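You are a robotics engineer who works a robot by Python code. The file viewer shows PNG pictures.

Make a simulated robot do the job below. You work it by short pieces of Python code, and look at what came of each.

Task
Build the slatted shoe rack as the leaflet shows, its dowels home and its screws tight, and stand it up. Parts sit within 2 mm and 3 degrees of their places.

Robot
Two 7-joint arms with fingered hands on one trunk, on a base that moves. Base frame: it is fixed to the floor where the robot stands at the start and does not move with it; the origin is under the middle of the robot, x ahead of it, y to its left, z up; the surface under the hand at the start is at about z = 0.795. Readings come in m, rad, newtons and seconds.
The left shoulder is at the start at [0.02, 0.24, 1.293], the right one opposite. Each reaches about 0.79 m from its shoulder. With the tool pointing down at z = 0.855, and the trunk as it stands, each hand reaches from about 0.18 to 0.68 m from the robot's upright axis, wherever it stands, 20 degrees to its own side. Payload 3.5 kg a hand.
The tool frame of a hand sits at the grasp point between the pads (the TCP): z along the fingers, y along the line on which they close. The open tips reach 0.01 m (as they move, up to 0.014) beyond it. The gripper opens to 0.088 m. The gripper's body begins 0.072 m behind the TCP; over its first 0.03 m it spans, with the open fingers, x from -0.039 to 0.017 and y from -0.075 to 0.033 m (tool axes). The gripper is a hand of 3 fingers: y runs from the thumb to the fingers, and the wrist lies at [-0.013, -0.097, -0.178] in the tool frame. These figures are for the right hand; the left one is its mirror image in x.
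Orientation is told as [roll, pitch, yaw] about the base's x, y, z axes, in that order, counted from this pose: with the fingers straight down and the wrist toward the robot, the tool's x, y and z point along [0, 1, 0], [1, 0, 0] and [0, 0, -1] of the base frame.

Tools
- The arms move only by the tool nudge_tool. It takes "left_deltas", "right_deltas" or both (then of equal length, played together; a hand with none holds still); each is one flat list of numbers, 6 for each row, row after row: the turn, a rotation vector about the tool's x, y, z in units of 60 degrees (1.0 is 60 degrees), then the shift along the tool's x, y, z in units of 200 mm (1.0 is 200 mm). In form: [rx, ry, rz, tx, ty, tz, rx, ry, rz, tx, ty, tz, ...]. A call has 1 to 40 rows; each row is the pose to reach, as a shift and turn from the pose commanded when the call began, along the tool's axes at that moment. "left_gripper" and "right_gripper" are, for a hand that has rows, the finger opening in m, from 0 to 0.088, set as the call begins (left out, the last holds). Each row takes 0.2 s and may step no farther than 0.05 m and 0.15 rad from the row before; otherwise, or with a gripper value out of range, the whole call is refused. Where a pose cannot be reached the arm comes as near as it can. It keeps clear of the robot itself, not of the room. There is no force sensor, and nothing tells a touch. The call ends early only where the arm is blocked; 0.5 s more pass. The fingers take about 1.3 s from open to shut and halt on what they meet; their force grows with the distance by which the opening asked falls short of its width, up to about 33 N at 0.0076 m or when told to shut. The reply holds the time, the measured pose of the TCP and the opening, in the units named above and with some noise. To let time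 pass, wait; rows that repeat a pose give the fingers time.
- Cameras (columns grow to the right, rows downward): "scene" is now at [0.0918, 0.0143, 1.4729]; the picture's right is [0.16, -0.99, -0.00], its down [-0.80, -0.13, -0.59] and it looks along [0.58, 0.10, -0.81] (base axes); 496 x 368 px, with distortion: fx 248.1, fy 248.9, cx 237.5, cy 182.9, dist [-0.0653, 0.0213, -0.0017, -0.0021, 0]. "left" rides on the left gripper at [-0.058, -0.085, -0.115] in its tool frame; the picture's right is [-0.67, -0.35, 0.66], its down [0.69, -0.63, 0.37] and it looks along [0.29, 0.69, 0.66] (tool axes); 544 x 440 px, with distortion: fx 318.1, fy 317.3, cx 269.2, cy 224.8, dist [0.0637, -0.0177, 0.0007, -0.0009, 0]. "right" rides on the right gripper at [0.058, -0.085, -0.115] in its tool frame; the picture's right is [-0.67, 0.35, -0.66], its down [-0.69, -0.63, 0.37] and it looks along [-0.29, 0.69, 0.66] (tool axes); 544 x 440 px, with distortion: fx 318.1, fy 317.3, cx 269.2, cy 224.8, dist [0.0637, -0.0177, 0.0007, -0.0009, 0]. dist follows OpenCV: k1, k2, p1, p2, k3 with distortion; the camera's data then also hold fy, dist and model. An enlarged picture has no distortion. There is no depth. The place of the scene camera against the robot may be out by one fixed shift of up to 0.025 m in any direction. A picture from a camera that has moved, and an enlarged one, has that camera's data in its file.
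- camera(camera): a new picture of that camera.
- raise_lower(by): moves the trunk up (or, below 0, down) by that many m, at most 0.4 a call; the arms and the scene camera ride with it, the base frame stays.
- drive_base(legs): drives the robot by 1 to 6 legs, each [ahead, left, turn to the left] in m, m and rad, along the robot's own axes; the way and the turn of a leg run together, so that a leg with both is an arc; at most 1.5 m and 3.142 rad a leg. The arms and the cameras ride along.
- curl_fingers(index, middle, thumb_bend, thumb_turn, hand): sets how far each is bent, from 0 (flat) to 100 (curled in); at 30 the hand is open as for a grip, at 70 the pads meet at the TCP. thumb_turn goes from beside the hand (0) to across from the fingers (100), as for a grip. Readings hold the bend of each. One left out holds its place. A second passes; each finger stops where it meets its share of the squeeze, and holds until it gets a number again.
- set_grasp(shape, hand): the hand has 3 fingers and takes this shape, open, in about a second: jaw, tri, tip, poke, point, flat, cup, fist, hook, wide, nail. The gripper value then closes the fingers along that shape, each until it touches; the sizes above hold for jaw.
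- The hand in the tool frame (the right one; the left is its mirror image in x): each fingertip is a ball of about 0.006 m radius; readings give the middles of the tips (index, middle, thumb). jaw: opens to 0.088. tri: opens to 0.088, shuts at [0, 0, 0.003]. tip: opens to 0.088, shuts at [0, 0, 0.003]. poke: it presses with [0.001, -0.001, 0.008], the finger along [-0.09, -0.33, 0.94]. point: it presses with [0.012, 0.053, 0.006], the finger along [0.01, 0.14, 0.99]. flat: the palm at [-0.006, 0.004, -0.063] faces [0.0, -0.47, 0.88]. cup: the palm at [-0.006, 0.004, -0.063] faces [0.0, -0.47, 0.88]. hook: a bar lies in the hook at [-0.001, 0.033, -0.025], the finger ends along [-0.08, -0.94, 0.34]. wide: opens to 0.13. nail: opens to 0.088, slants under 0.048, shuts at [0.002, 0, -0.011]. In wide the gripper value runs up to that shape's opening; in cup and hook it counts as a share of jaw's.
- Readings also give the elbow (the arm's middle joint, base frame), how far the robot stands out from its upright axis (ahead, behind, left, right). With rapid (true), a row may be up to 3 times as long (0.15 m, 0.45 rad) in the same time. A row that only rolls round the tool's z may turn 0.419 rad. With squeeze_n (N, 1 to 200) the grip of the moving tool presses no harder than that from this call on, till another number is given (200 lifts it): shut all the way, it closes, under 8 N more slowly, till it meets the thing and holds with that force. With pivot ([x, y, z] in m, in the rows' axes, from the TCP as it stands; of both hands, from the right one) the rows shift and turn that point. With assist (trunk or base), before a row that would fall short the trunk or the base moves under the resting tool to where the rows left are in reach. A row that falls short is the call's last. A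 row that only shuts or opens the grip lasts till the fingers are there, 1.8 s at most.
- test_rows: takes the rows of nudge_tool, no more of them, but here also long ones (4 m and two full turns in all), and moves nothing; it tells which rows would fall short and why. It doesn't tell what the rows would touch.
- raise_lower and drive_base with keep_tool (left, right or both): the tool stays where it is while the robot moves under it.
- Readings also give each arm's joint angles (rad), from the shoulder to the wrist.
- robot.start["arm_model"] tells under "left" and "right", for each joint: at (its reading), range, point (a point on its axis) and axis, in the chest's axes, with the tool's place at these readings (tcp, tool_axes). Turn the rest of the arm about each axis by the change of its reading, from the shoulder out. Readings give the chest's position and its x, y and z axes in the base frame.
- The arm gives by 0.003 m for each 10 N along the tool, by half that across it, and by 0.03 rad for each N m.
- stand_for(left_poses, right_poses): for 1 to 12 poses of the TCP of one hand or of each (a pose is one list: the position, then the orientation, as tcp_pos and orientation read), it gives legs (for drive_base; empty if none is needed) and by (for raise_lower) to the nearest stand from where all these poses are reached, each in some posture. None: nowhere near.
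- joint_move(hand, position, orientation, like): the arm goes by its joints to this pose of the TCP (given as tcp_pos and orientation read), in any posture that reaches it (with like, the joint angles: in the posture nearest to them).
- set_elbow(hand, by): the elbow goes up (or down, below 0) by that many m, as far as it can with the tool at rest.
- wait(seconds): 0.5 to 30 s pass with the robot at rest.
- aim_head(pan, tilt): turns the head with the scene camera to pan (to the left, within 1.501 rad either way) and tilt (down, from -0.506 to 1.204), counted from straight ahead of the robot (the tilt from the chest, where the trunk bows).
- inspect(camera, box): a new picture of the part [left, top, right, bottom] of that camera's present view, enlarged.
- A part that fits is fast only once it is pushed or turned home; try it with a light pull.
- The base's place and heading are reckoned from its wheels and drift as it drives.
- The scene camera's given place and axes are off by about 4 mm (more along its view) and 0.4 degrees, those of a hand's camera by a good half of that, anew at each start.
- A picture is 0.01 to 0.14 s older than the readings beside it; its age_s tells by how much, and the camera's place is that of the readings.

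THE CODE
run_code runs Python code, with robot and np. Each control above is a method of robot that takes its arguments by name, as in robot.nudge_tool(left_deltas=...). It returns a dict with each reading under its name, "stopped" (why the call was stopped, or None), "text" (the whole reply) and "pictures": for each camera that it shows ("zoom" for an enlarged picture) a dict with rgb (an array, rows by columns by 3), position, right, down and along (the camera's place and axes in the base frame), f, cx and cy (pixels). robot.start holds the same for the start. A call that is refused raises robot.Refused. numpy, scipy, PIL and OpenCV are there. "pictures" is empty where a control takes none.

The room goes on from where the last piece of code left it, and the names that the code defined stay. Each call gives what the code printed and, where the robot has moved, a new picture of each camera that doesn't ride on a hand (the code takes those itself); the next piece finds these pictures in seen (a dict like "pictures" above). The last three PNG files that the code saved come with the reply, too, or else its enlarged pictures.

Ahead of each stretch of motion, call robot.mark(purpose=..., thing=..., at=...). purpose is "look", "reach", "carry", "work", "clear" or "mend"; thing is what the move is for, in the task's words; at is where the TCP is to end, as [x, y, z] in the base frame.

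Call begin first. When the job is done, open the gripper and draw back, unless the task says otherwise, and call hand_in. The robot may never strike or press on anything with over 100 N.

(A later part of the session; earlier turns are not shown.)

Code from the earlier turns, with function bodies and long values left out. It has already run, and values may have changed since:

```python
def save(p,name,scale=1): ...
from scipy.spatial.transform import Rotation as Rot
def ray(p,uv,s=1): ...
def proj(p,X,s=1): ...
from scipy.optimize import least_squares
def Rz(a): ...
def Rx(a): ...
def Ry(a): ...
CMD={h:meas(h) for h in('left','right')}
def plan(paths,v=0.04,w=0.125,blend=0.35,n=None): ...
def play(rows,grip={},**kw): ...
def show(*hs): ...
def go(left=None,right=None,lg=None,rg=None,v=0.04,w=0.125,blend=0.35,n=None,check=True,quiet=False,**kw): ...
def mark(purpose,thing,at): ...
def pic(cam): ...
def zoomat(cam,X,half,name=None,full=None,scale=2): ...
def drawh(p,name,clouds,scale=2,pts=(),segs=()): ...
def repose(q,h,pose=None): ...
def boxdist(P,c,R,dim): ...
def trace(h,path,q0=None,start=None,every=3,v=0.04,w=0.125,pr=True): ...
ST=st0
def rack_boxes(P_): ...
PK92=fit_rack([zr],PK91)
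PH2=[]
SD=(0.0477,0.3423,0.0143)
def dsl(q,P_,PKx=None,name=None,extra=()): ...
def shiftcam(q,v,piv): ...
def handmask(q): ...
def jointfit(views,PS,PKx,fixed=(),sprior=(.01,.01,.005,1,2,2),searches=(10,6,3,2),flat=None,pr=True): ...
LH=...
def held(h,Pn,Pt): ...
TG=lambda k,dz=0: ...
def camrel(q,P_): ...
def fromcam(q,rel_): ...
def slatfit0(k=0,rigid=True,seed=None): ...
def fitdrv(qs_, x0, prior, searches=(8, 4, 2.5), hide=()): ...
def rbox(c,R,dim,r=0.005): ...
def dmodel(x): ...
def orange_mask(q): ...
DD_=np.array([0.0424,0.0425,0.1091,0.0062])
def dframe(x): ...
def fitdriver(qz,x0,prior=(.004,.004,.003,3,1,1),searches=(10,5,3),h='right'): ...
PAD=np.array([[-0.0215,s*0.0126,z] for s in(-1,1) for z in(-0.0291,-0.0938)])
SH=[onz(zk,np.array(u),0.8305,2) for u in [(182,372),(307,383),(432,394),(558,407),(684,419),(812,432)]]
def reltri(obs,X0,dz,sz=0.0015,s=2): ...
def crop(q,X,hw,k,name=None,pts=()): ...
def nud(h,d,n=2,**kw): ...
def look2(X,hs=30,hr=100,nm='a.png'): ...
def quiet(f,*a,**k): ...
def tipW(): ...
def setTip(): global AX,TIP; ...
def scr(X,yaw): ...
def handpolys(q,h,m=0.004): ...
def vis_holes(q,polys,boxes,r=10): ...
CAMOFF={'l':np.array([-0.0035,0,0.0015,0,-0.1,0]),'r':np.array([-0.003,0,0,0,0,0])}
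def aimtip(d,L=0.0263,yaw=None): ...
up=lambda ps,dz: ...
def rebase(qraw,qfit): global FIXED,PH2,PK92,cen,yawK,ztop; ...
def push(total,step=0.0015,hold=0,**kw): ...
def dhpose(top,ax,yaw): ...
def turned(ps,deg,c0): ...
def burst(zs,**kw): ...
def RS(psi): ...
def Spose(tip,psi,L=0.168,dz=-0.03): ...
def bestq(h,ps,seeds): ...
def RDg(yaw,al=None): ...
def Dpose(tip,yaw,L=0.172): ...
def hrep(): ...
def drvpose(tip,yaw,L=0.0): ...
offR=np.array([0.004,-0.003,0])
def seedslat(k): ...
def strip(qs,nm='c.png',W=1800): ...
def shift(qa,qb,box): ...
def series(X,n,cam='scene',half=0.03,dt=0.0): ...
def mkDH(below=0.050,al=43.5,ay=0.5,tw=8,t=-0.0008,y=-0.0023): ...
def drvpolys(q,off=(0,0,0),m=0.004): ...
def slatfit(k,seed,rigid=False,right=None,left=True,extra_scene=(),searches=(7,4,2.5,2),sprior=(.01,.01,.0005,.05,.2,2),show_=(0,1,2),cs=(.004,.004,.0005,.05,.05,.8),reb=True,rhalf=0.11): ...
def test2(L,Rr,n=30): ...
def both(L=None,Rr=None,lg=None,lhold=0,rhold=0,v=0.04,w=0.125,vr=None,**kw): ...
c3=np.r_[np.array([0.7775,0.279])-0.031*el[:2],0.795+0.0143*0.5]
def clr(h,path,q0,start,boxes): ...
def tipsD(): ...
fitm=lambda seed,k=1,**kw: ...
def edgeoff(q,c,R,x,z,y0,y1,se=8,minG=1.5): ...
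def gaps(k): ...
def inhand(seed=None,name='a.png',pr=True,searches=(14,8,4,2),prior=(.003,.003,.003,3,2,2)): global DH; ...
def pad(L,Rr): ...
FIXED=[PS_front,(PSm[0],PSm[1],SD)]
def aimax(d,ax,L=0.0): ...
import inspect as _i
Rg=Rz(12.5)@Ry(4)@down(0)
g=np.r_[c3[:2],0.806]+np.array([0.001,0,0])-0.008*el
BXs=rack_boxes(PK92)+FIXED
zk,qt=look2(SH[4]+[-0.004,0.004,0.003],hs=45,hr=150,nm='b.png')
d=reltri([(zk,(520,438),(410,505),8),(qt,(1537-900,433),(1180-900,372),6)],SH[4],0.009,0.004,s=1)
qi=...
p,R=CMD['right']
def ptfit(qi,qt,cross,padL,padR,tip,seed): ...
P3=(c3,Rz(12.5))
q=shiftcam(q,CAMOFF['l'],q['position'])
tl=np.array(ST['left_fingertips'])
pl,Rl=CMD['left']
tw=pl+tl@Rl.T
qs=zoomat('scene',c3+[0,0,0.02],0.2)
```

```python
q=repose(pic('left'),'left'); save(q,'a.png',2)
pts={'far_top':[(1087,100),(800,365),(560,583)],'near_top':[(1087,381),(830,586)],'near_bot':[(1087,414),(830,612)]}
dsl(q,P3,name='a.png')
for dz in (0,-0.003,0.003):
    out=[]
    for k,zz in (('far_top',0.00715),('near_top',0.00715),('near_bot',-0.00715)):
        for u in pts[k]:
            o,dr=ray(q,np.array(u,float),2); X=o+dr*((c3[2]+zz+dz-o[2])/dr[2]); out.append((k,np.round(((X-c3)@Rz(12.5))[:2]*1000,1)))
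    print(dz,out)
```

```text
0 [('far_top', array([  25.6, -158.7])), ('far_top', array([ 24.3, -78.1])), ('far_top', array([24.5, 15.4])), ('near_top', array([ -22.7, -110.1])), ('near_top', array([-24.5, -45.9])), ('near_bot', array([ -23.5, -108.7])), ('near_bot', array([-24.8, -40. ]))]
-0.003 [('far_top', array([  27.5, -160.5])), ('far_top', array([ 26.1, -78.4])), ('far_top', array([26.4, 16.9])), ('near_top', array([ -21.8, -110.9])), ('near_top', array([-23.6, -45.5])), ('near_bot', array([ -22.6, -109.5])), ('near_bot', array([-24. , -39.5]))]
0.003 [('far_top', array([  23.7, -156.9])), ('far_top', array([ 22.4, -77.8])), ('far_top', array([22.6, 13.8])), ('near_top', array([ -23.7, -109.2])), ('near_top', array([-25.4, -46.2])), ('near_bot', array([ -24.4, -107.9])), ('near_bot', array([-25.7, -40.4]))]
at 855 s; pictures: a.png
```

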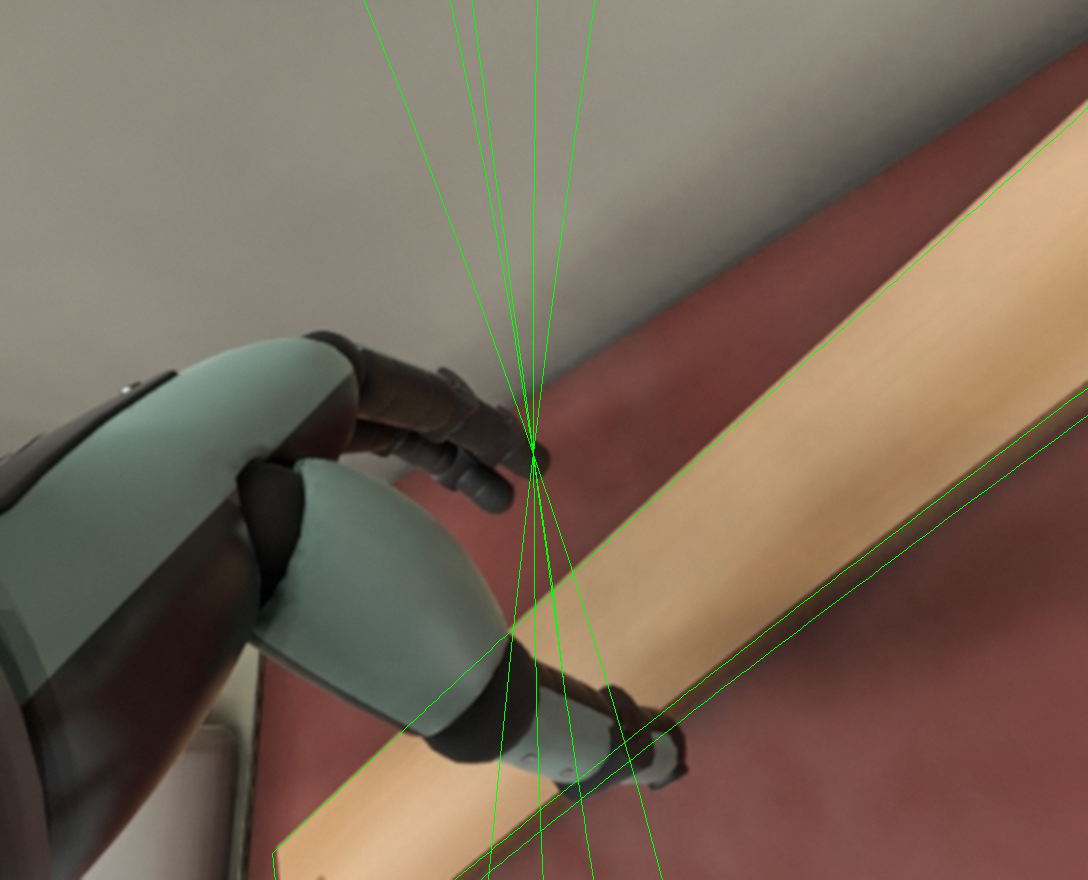

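```python
mark('reach','rear slat (left hand) and screw 5 (bit over its head)',g)
Pr=aimtip(-d+[0,0,0.0045],L=0)
print(Pr[0]-CMD['right'][0])
go(left=[(g,Rg)],right=[Pr],n=4)
print(ST['left_fingertips'])
zk,qt=look2(SH[4]+[0,0,0.002],nm='b.png')
q=repose(pic('left'),'left'); dsl(q,P3,name='a.png')
```

```text
[-0.0005  0.0023 -0.0051]
left pos [0.787  0.2417 0.807 ] err mm [0.  0.8 1. ] rot err deg [0.17 0.05 0.04] w 0.0678 t 856.5
right pos [ 0.5868 -0.2024  0.9922] err mm [ 0.1  2.  -0.3] rot err deg [-0.01  0.17  0.34] w 0.0355 t 856.5
[[-0.0052, 0.0391, 0.0048], [0.0102, 0.0402, 0.0025], [-0.0001, -0.0414, 0.002]]
split 900
at 856 s; pictures: scene, b.png, a.png
```

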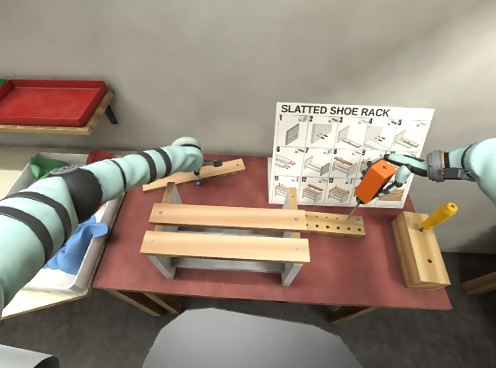

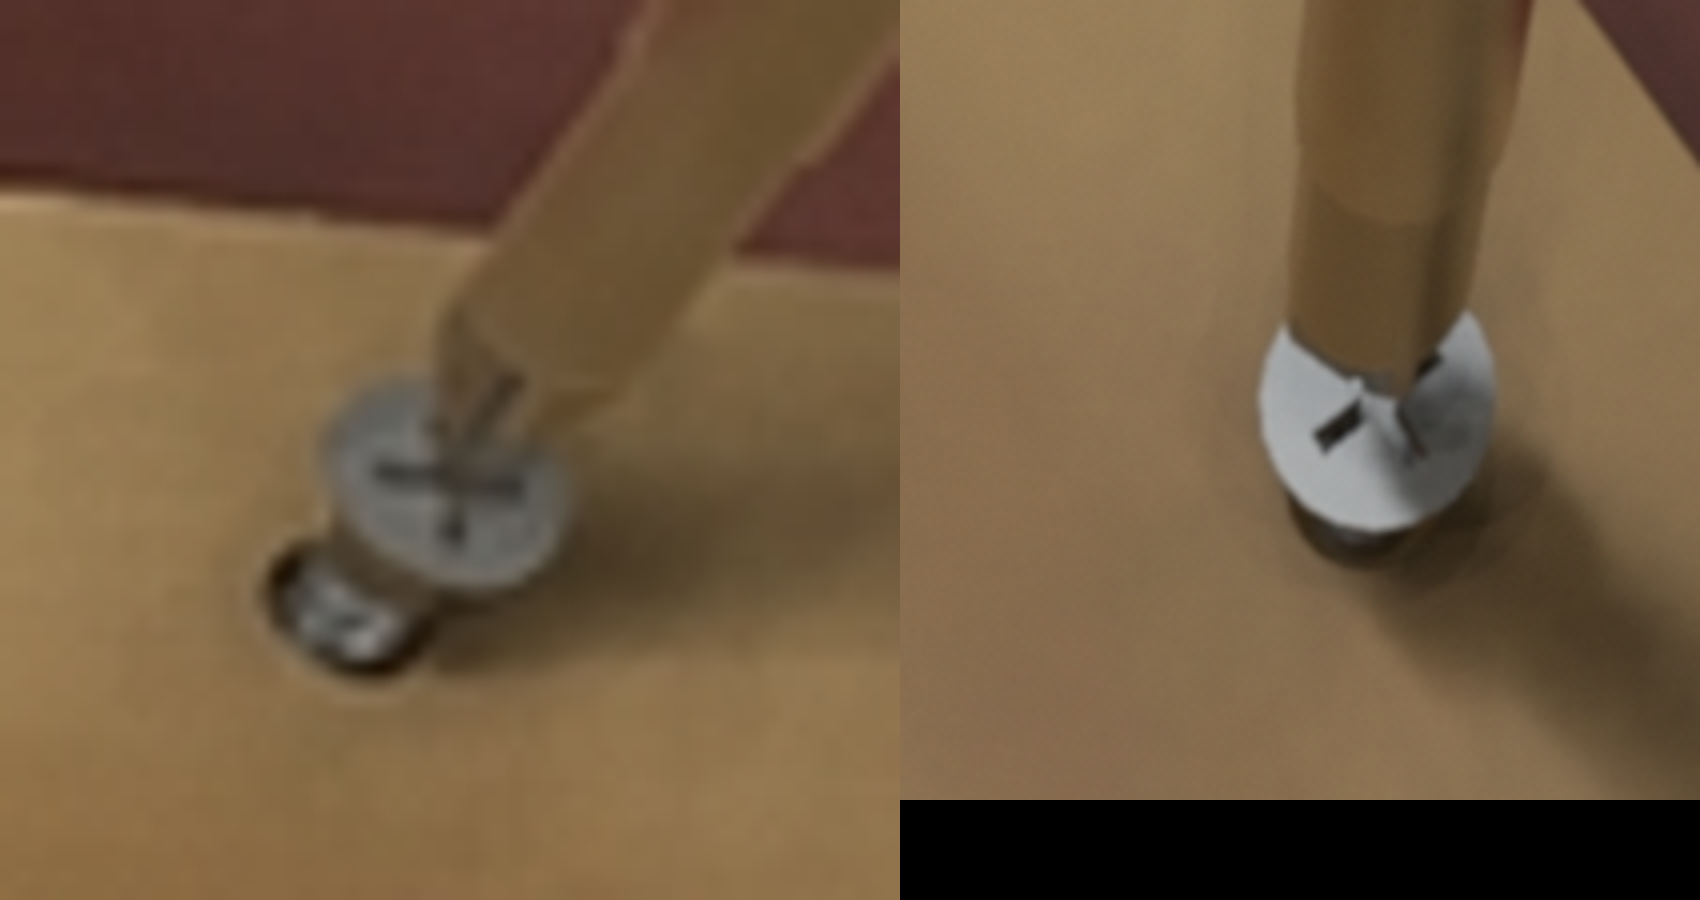

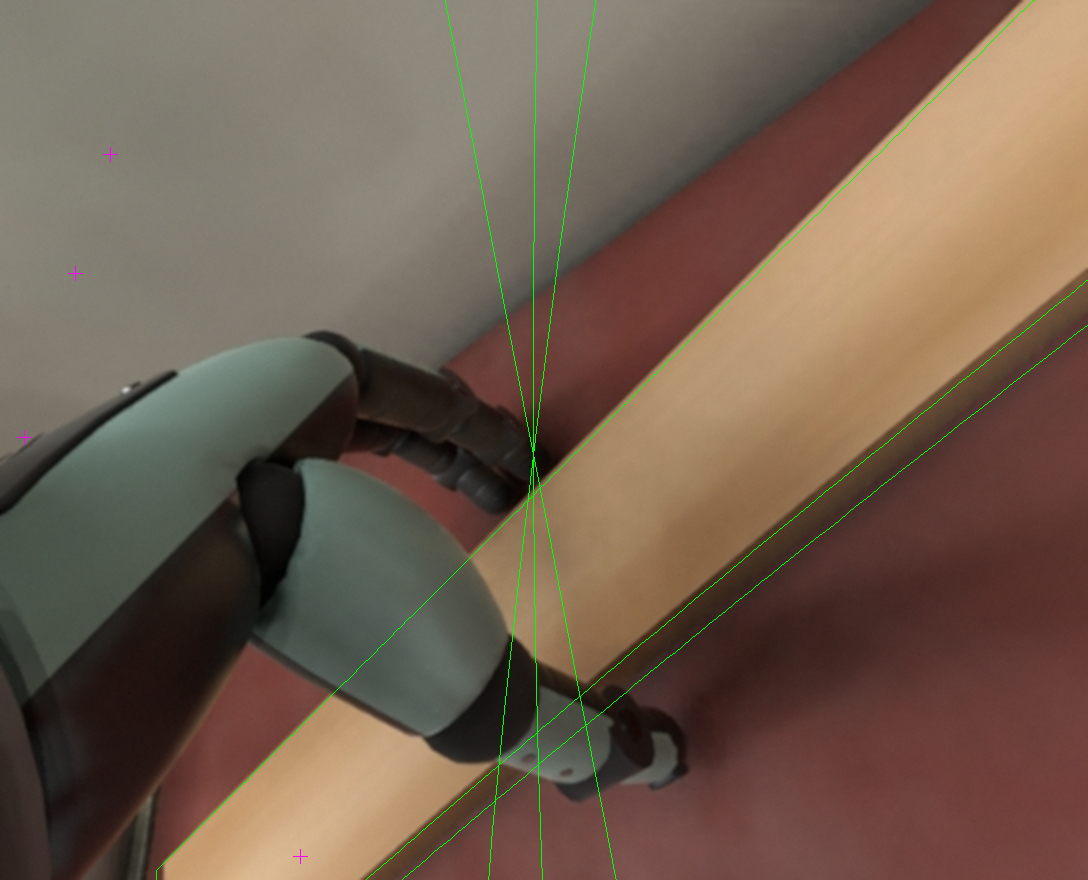

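```python
d=reltri([(zk,(450,482),(492,424),8),(qt,(478,405),(478,358),6)],SH[4],0.002,0.002,s=1)
```

```text
delta mm [-0.02  0.24  4.24] res [-0.3 -0.2  0.   0.3  1.1]
at 856 s; pictures: none, as the robot has not moved
```

```python
mark('carry','rear slat (grip and lift) and screw 5 (take it on the bit)',g+[0,0,0.022])
p0,R0s=CMD['right']; p0=p0+[0,-0.0001,0]
rR=[(p0+[0,0,z/1000],R0s) for z in (-3.5,-6,-6.9,-6.9,-3.7,3.5,12.5,22.5,32.5)]
rL=[(g+[0,0,z/1000],Rg) for z in (0,0,0,0,0,2,8,16,22)]
play({'left':rL,'right':rR},{'left':0.040}); show('left','right'); print(ST['left_fingertips'])
zk,qt=look2(SH[4]+[0,0,0.018],hs=60,hr=200,nm='b.png')
q=repose(pic('left'),'left'); dsl(q,(c3+[0,0,0.022],Rz(12.5)),name='a.png')
```

```text
left pos [0.7868 0.2416 0.8291] err mm [-0.2  0.7  1.1] rot err deg [0.14 0.16 0.04] w 0.0419 t 858.8
right pos [ 0.5869 -0.2039  1.026 ] err mm [0.2 0.6 1. ] rot err deg [-0.01  0.17  0.34] w 0.0349 t 858.8
[[-0.0051, 0.0267, 0.0038], [0.0088, 0.0281, 0.0033], [-0.0002, -0.0282, 0.0026]]
split 960
at 859 s; pictures: scene, b.png, a.png
```

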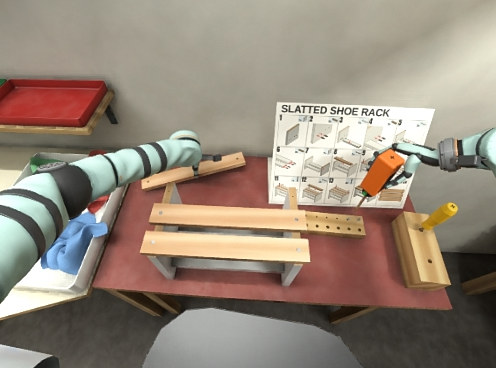

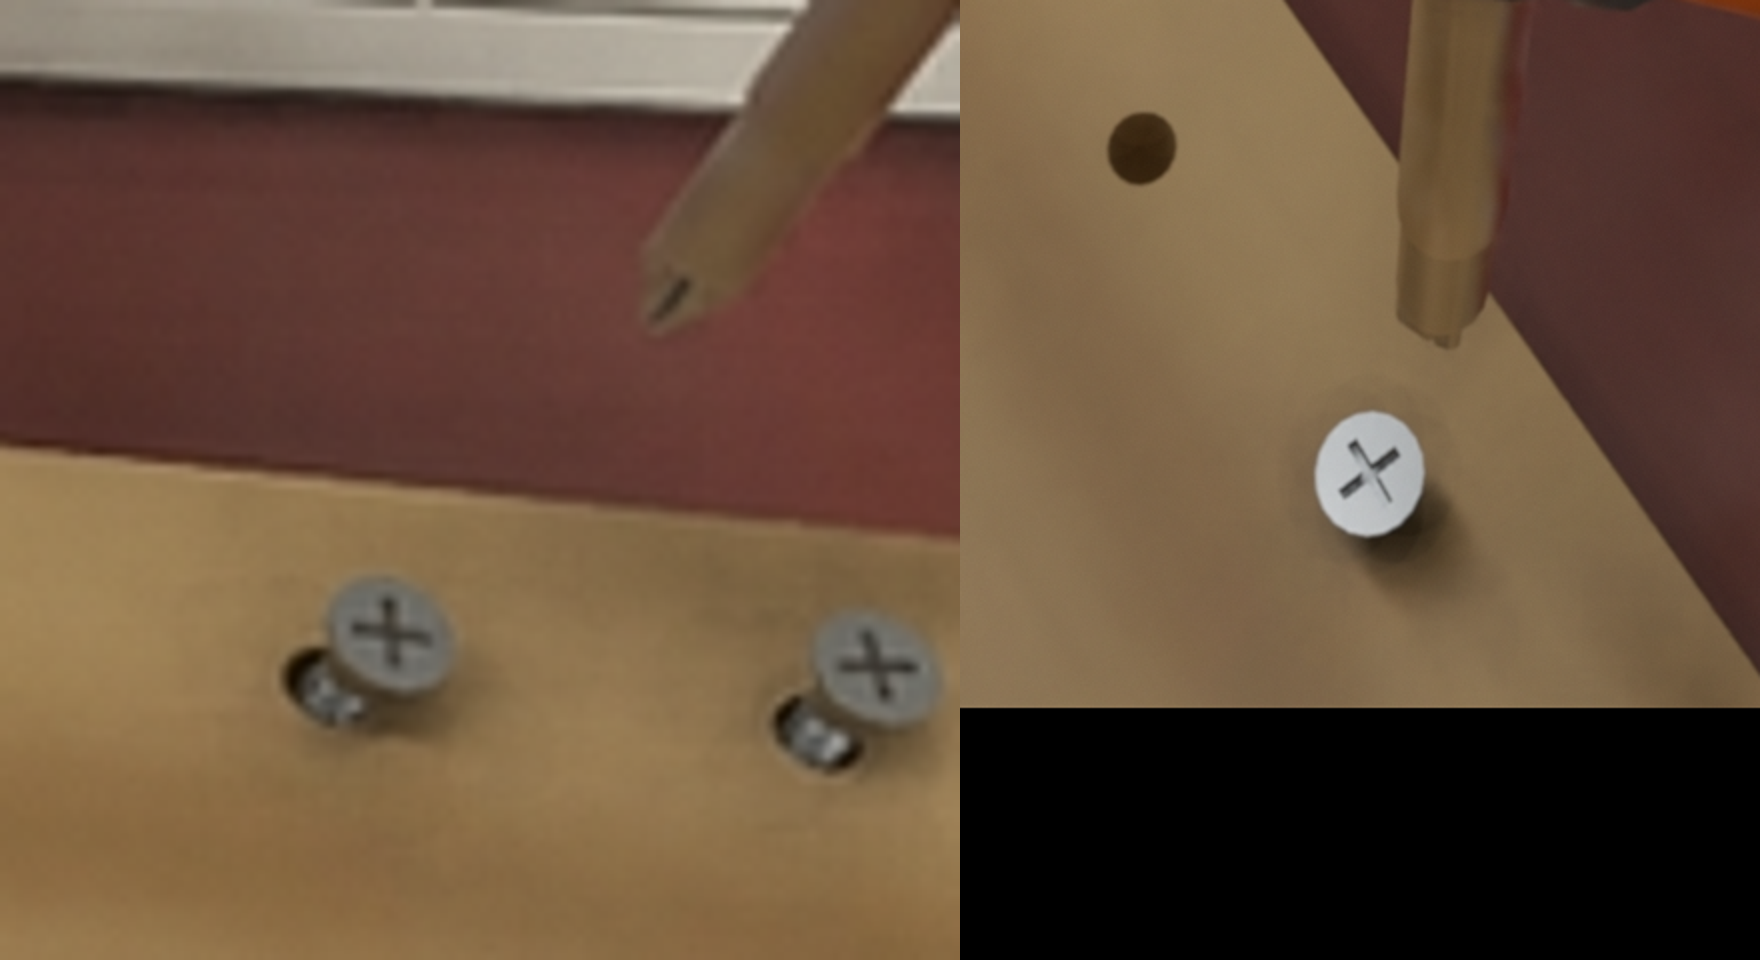

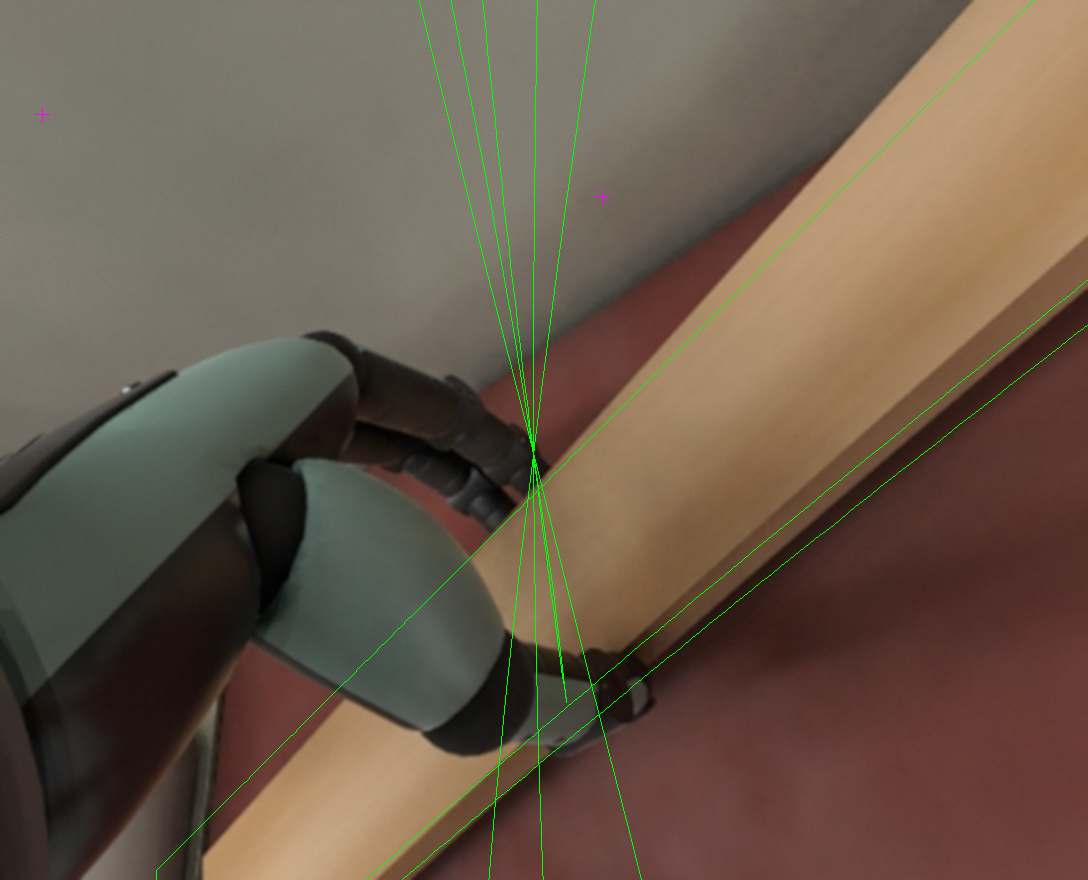

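```python
d=reltri([(zk,(392,633),(668,315),6),(qt,(1369-960,472),(1441-960,328),4)],SH[4],0.036,0.004,s=1)
qi=inhand(searches=(10,6,3,2)); hrep(); print(ST['right_fingertips'])
```

```text
delta mm [ 1.28 -3.32 37.65] res [ 0.1  0.3  0.1 -0.1  0.4]
  inliers [[(143, 146), (44, 44)]]
858.8 pinch below top 65.4 off t,y [-3.9 -1.3] alpha 38.71 ay 0.81 twist 8.6 tip [-102.9    0.9  123.9] world tilt [ 0.75 -0.37]
[[0.0051, 0.0229, 0.0043], [-0.0097, 0.0253, 0.0042], [-0.0025, -0.0275, 0.0021]]
at 859 s; pictures: a.png
```

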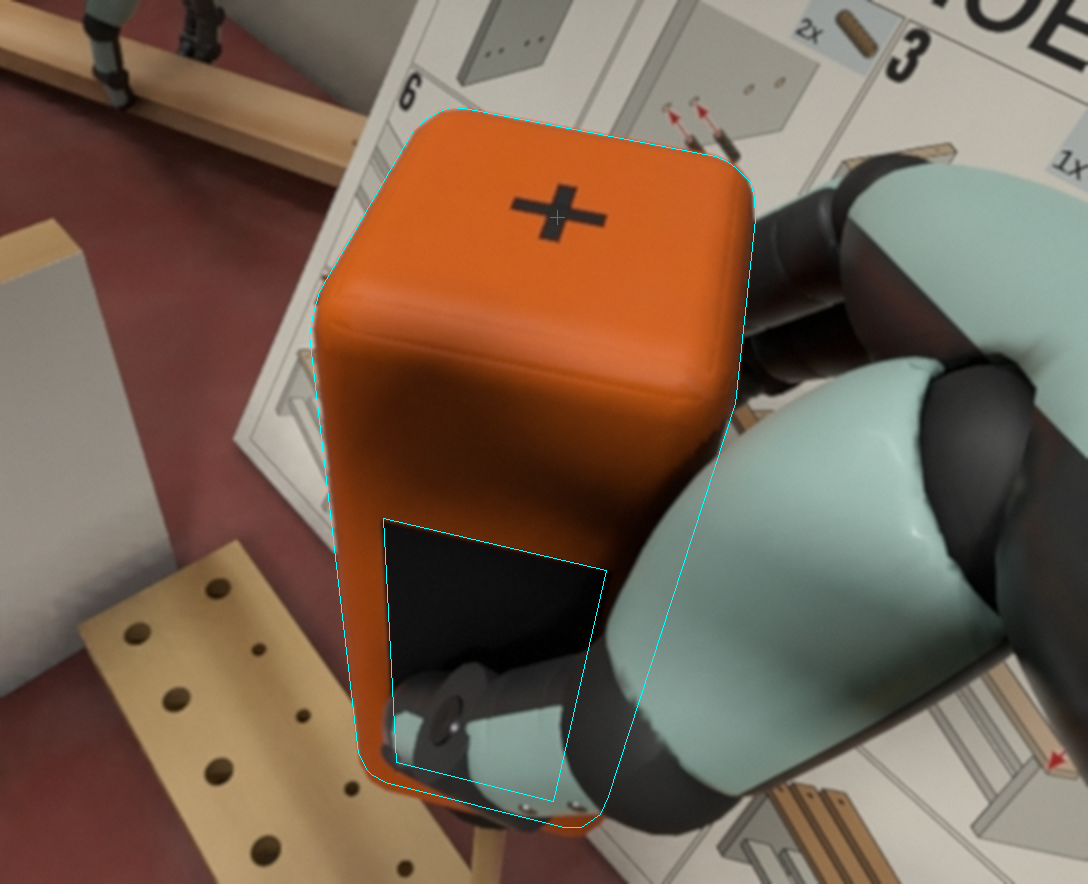

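```python
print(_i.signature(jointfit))
seed=(c3+[0.001,0,0.022],Rz(15.0))
qs=zoomat('scene',c3+[0,0,0.02],0.2); ql=repose(pic('left'),'left')
BXa=rack_boxes(PK92)+FIXED+[(seed[0],seed[1],SD)]
pls=handpolys(qs,'left')
V=[dict(q=qs,g='s',cprior=(.001,.001,.001,.05,.05,.15),poly=pls,holes=[]),dict(q=ql,g='l',cprior=(.001,.001,.001,.1,.1,.1),poly=[LH],holes=[])]
PS,Q=jointfit(V,seed,PK92,fixed=FIXED,searches=(20,12,6,3,2),sprior=(.01,.01,.01,5,5,5),rigid=None)
dsl(Q[0],PS,name='a.png',extra=FIXED); dsl(Q[1],PS,name='b.png')
```

```text
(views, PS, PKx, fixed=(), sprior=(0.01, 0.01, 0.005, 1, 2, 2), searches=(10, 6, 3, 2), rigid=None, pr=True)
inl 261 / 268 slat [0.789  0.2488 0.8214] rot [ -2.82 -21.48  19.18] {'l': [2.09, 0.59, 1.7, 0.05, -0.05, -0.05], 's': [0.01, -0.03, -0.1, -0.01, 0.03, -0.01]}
at 859 s; pictures: a.png, b.png
```

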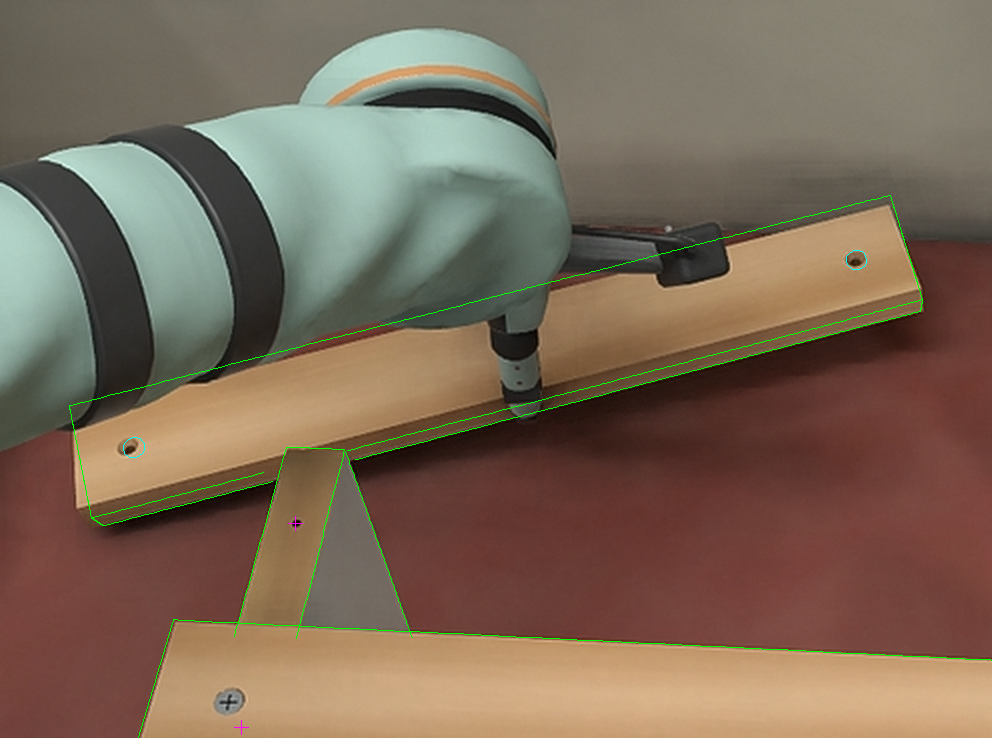

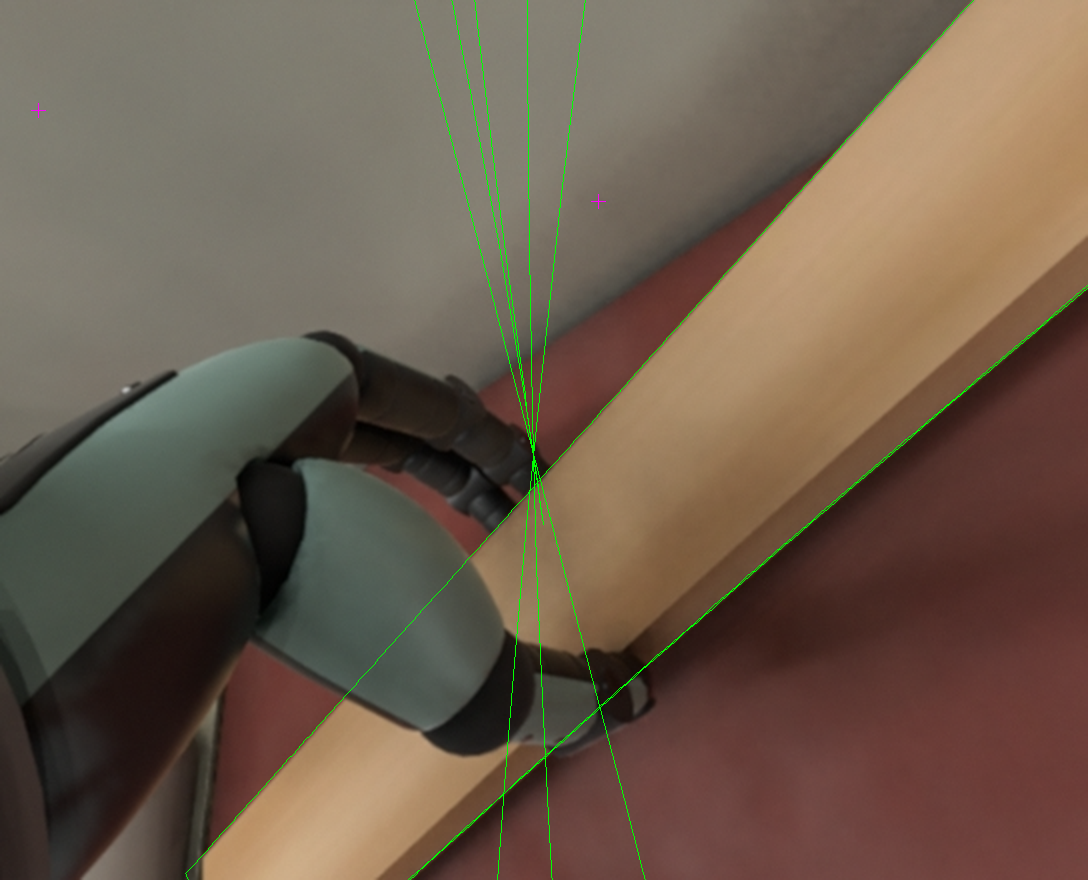

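```python
hx,hy,hz=np.array(SD)/2
loc=np.array([[-hx,hy,hz],[-hx,-hy,hz],[hx,-hy,hz],[0,0.14975,hz],[0,-0.14975,hz],[-hx,-hy,-hz],[hx,hy,hz]])
uv=np.array([(77,507),(921,289),(889,205),(130,446),(855,259),(922,311),(73,420)],float); wt=np.array([1,1,1,1,1,1,.1])[:,None]
def f(x):
    R_=Rz(x[5])@Ry(x[4])@Rx(x[3]); return np.r_[((proj(qs,x[:3]+loc@R_.T,2)-uv)*wt).ravel(),(x[2]-0.824)/0.002]
r=least_squares(f,[0.785,0.249,0.824,0,0,15],x_scale=[.001]*3+[1]*3); print(r.x,np.round(r.fun,1))
seed=(r.x[:3],Rz(r.x[5])@Ry(r.x[4])@Rx(r.x[3]))
V=[dict(q=qs,g='s',cprior=(.001,.001,.001,.05,.05,.15),poly=pls,holes=[]),dict(q=ql,g='l',cprior=(.002,.002,.002,.2,.2,.2),poly=[LH],holes=[])]
PS,Q=jointfit(V,seed,PK92,fixed=FIXED,searches=(5,4,3,2),sprior=(.005,.005,.003,2,2,2),rigid=None)
dsl(Q[0],PS,name='a.png',extra=FIXED); dsl(Q[1],PS,name='b.png')
```

```text
[ 0.7853  0.2495  0.824  -4.4848  0.2028 12.1536] [ 0.7  0.2 -0.3 -0.3  0.2  0.2 -0.8 -0.2 -0.4  0.2  0.6  0.   0.1 -0.7 -0. ]
inl 318 / 318 slat [0.7852 0.2493 0.8237] rot [-4.25 -0.02 18.5 ] {'l': [-0.76, 0.07, 0.23, 0.08, 0.02, -0.08], 's': [-0.11, -0.02, -0.18, -0.0, 0.0, -0.02]}
at 859 s; pictures: a.png, b.png
```

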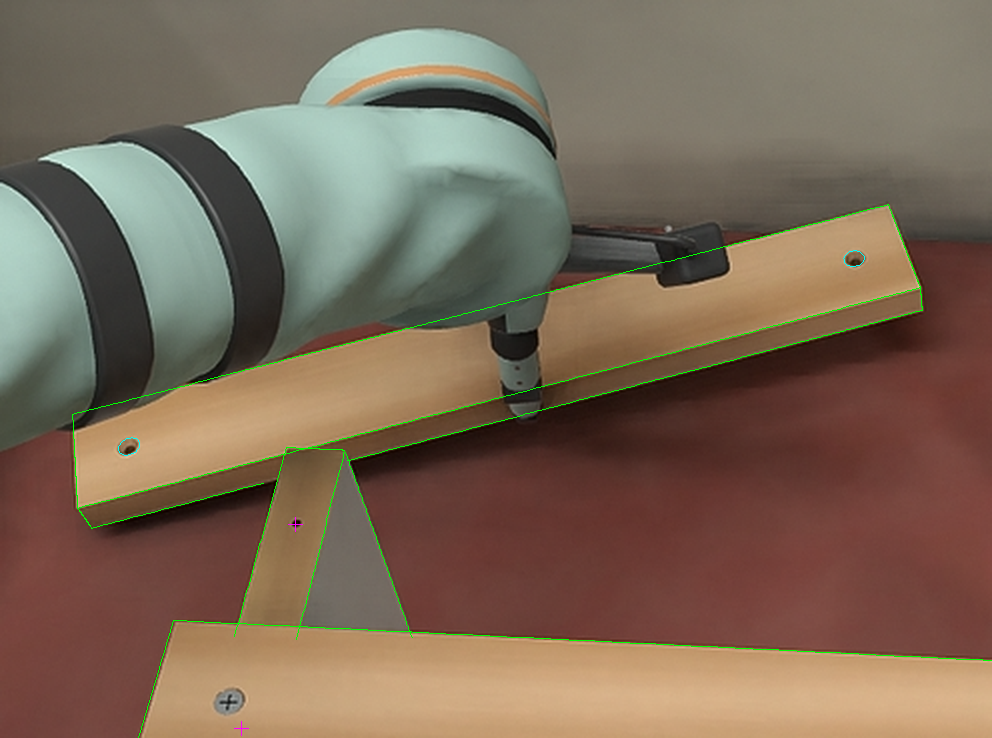

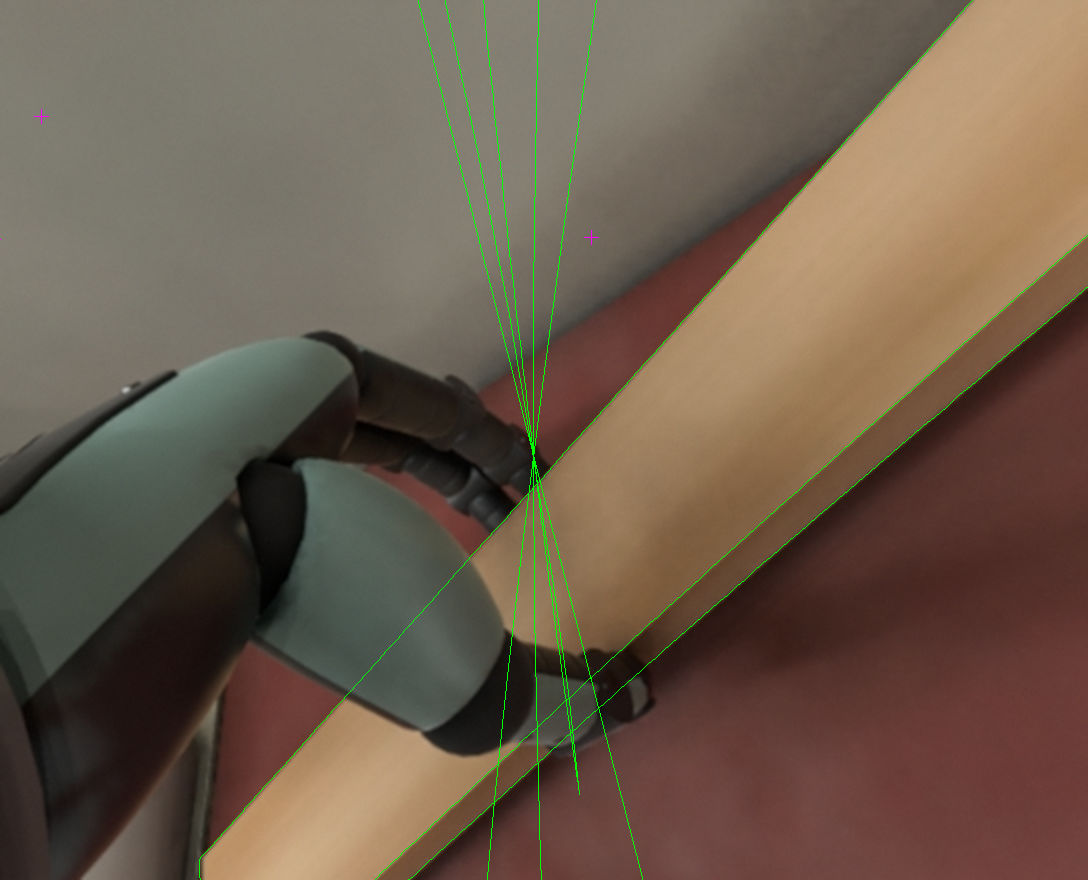

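```python
SP=[(PS[0]+[0,0,0.07],Rz(12.5)@Rx(-2)),(np.array([0.755,0.24,1.008]),Rz(10)),(np.array([0.655,0.16,1.012]),Rz(-3)),(TG(2,0.011)[0]+[0.003,0,0],TG(2)[1])]
Lc=[held('left',PS,s) for s in SP]
print([np.round(l[0],4) for l in Lc]); print(clr('left',Lc,ST['left_joint angles'],CMD['left'],BXs))
rows=plan({'left':Lc},0.04,0.125,0.35)['left']; RELs=(CMD['left'][1].T@(PS[0]-CMD['left'][0]),CMD['left'][1].T@PS[1])
gp=np.array([[x,y,z] for x in(-hx,hx) for y in np.linspace(-hy,hy,40) for z in(-hz,hz)])
for p_,R_ in rows:
    c_=p_+R_@RELs[0]; Rr_=R_@RELs[1]; W=c_+gp@Rr_.T; print(np.round(c_,3),round(1000*min(boxdist(W,*b).min() for b in BXs)),end=' | ')
trace('left',Lc)
```

```text
[array([0.787 , 0.2408, 0.8977]), array([0.7564, 0.2313, 1.0116]), array([0.6544, 0.1512, 1.0156]), array([0.5963, 0.122 , 0.9884])]
(array([ 0.986 ,  0.6779, -1.1967,  2.0237,  1.2327, -2.0454,  2.2044]), np.float64(38.0), np.float64(4.0), np.float64(0.0))
[0.785 0.249 0.837] 111 | [0.785 0.249 0.862] 111 | [0.783 0.248 0.901] 109 | [0.774 0.246 0.938] 100 | [0.763 0.242 0.975] 91 | [0.743 0.23  1.003] 77 | [0.714 0.207 1.01 ] 57 | [0.684 0.183 1.011] 42 | [0.654 0.161 1.009] 35 | [0.625 0.145 0.998] 24 | [0.606 0.135 0.989] 15 | [0.597 0.131 0.985] 11 | 0 [0.787 0.241 0.841] [ 0.88  0.59 -1.14  1.03  0.86 -1.13  1.62] elbow [0.5  0.4  1.14] 
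3 [0.775 0.237 0.941] [ 0.95  0.75 -1.07  1.39  1.05 -1.51  1.74] elbow [0.51 0.44 1.18] 
6 [0.714 0.198 1.013] [ 1.01  0.83 -1.05  1.75  1.25 -1.82  1.92] elbow [0.52 0.45 1.21] 
9 [0.624 0.136 1.001] [ 1.    0.72 -1.15  1.98  1.25 -2.    2.13] elbow [0.52 0.43 1.19] 
11 [0.596 0.122 0.988] [ 0.98  0.68 -1.19  2.02  1.23 -2.05  2.2 ] elbow [0.52 0.42 1.17] 
max joint step 0.14
at 859 s; pictures: none, as the robot has not moved
```

```python
mark('carry','rear slat to its place on the side panels (bit back over screw 5)',Lc[-1][0])
Pr=(CMD['right'][0]-d+[0,0,0.003],CMD['right'][1])
both(Lc,[Pr],rhold=6,vr=0.008)
zk,qt=look2(SH[4]+[0,0,0.002],nm='c.png'); print(ST['right_fingertips'])
```

```text
left pos [0.5954 0.1222 0.9904] err mm [-0.9  0.2  2. ] rot err deg [-0.26  0.21  0.01] w 0.0421 t 861.9
right pos [ 0.586  -0.1994  0.9916] err mm [0.6 1.7 1.3] rot err deg [-0.01  0.17  0.34] w 0.0349 t 861.9
split 900
[[0.0051, 0.0229, 0.0043], [-0.0097, 0.0253, 0.0042], [-0.0025, -0.0275, 0.0021]]
at 862 s; pictures: scene, c.png
```

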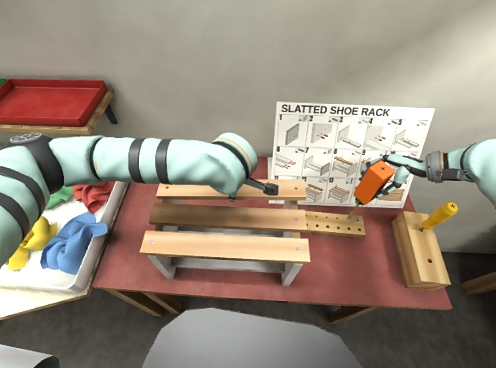

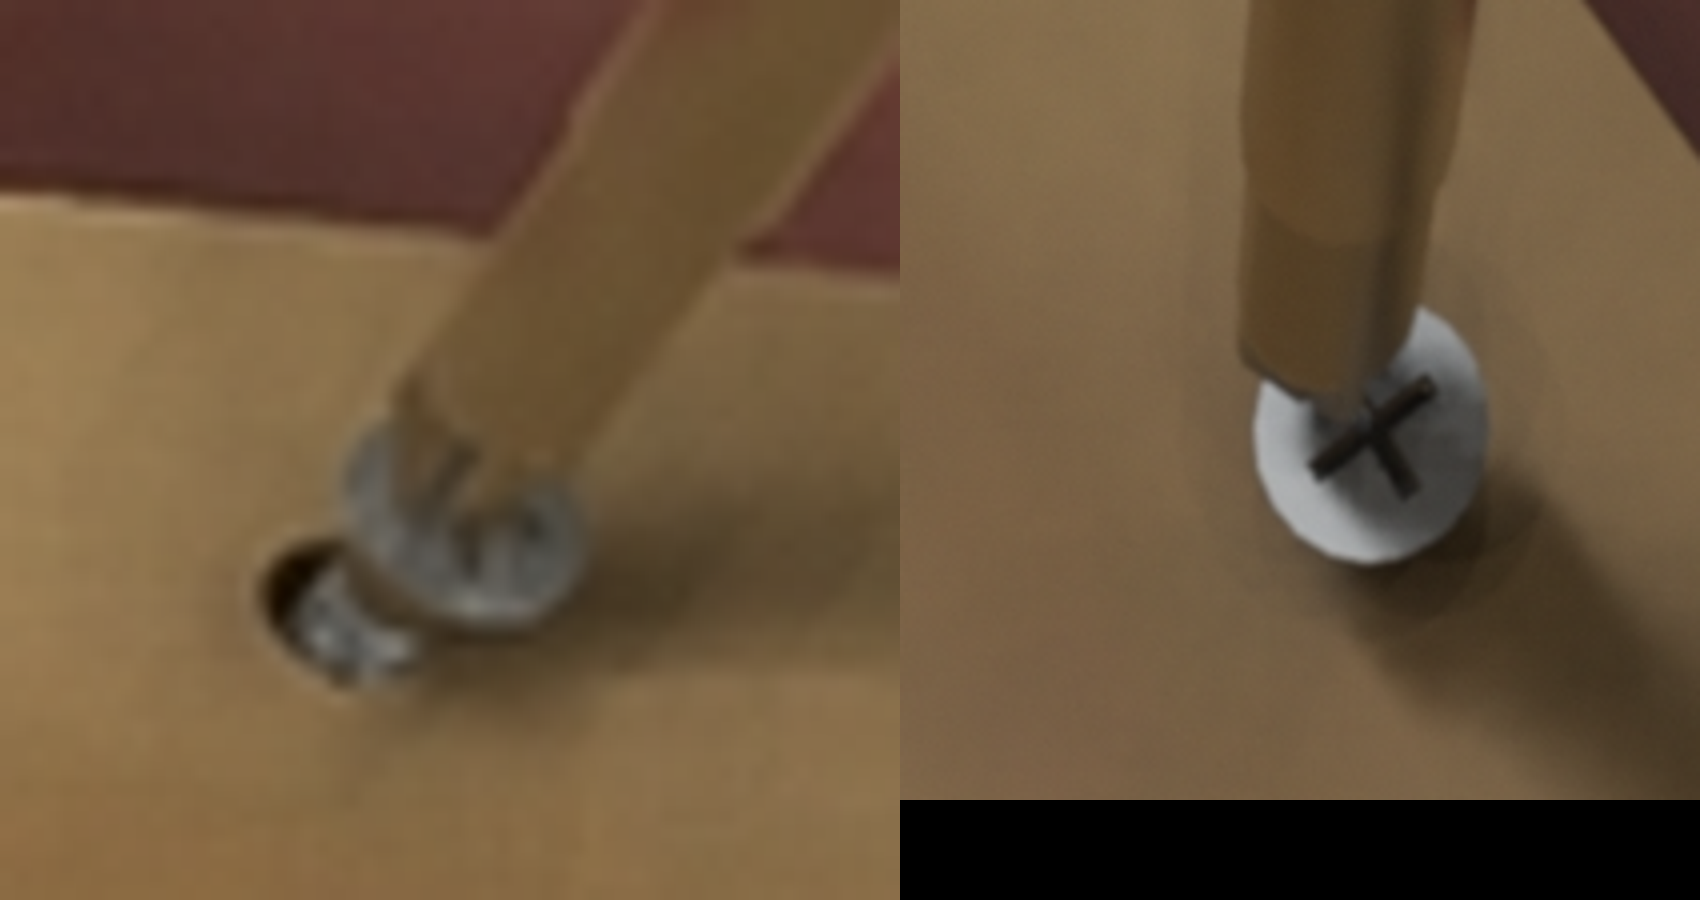

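```python
d=reltri([(zk,(465,515),(450,490),8),(qt,(471,435),(432,382),6)],SH[4],0.002,0.002,s=1)
p_,R_=CMD['left']; seed=(p_+R_@RELs[0]+[-0.003,0,0.001],R_@RELs[1])
PS,Q,qraw=slatfit(2,seed,extra_scene=[(PH2[2]+[-0.02,-0.02,0],0.07,12)],searches=(14,8,5,3,2),sprior=(.01,.01,.01,2,2,2),cs=(.001,.001,.001,.05,.05,.15),show_=(0,1,3))
```

```text
delta mm [-0.36  1.63  2.65] res [-0.1 -0.1  0.   0.1  0.3]
inl 1232 / 1235 slat [0.5924 0.1296 0.987 ] rot [-2.79  0.08  0.72] {'l': [-0.11, 1.34, 1.74, 0.04, -0.12, -0.07], 's': [0.17, 0.18, -0.21, 0.03, 0.02, -0.07]}
holes used [0, 0, 0, 0]
A err mm [-3.7 -1.6  5.9] B err mm [-0.1 -1.4 20.5]
at 862 s; pictures: a.png, b.png, c.png
```

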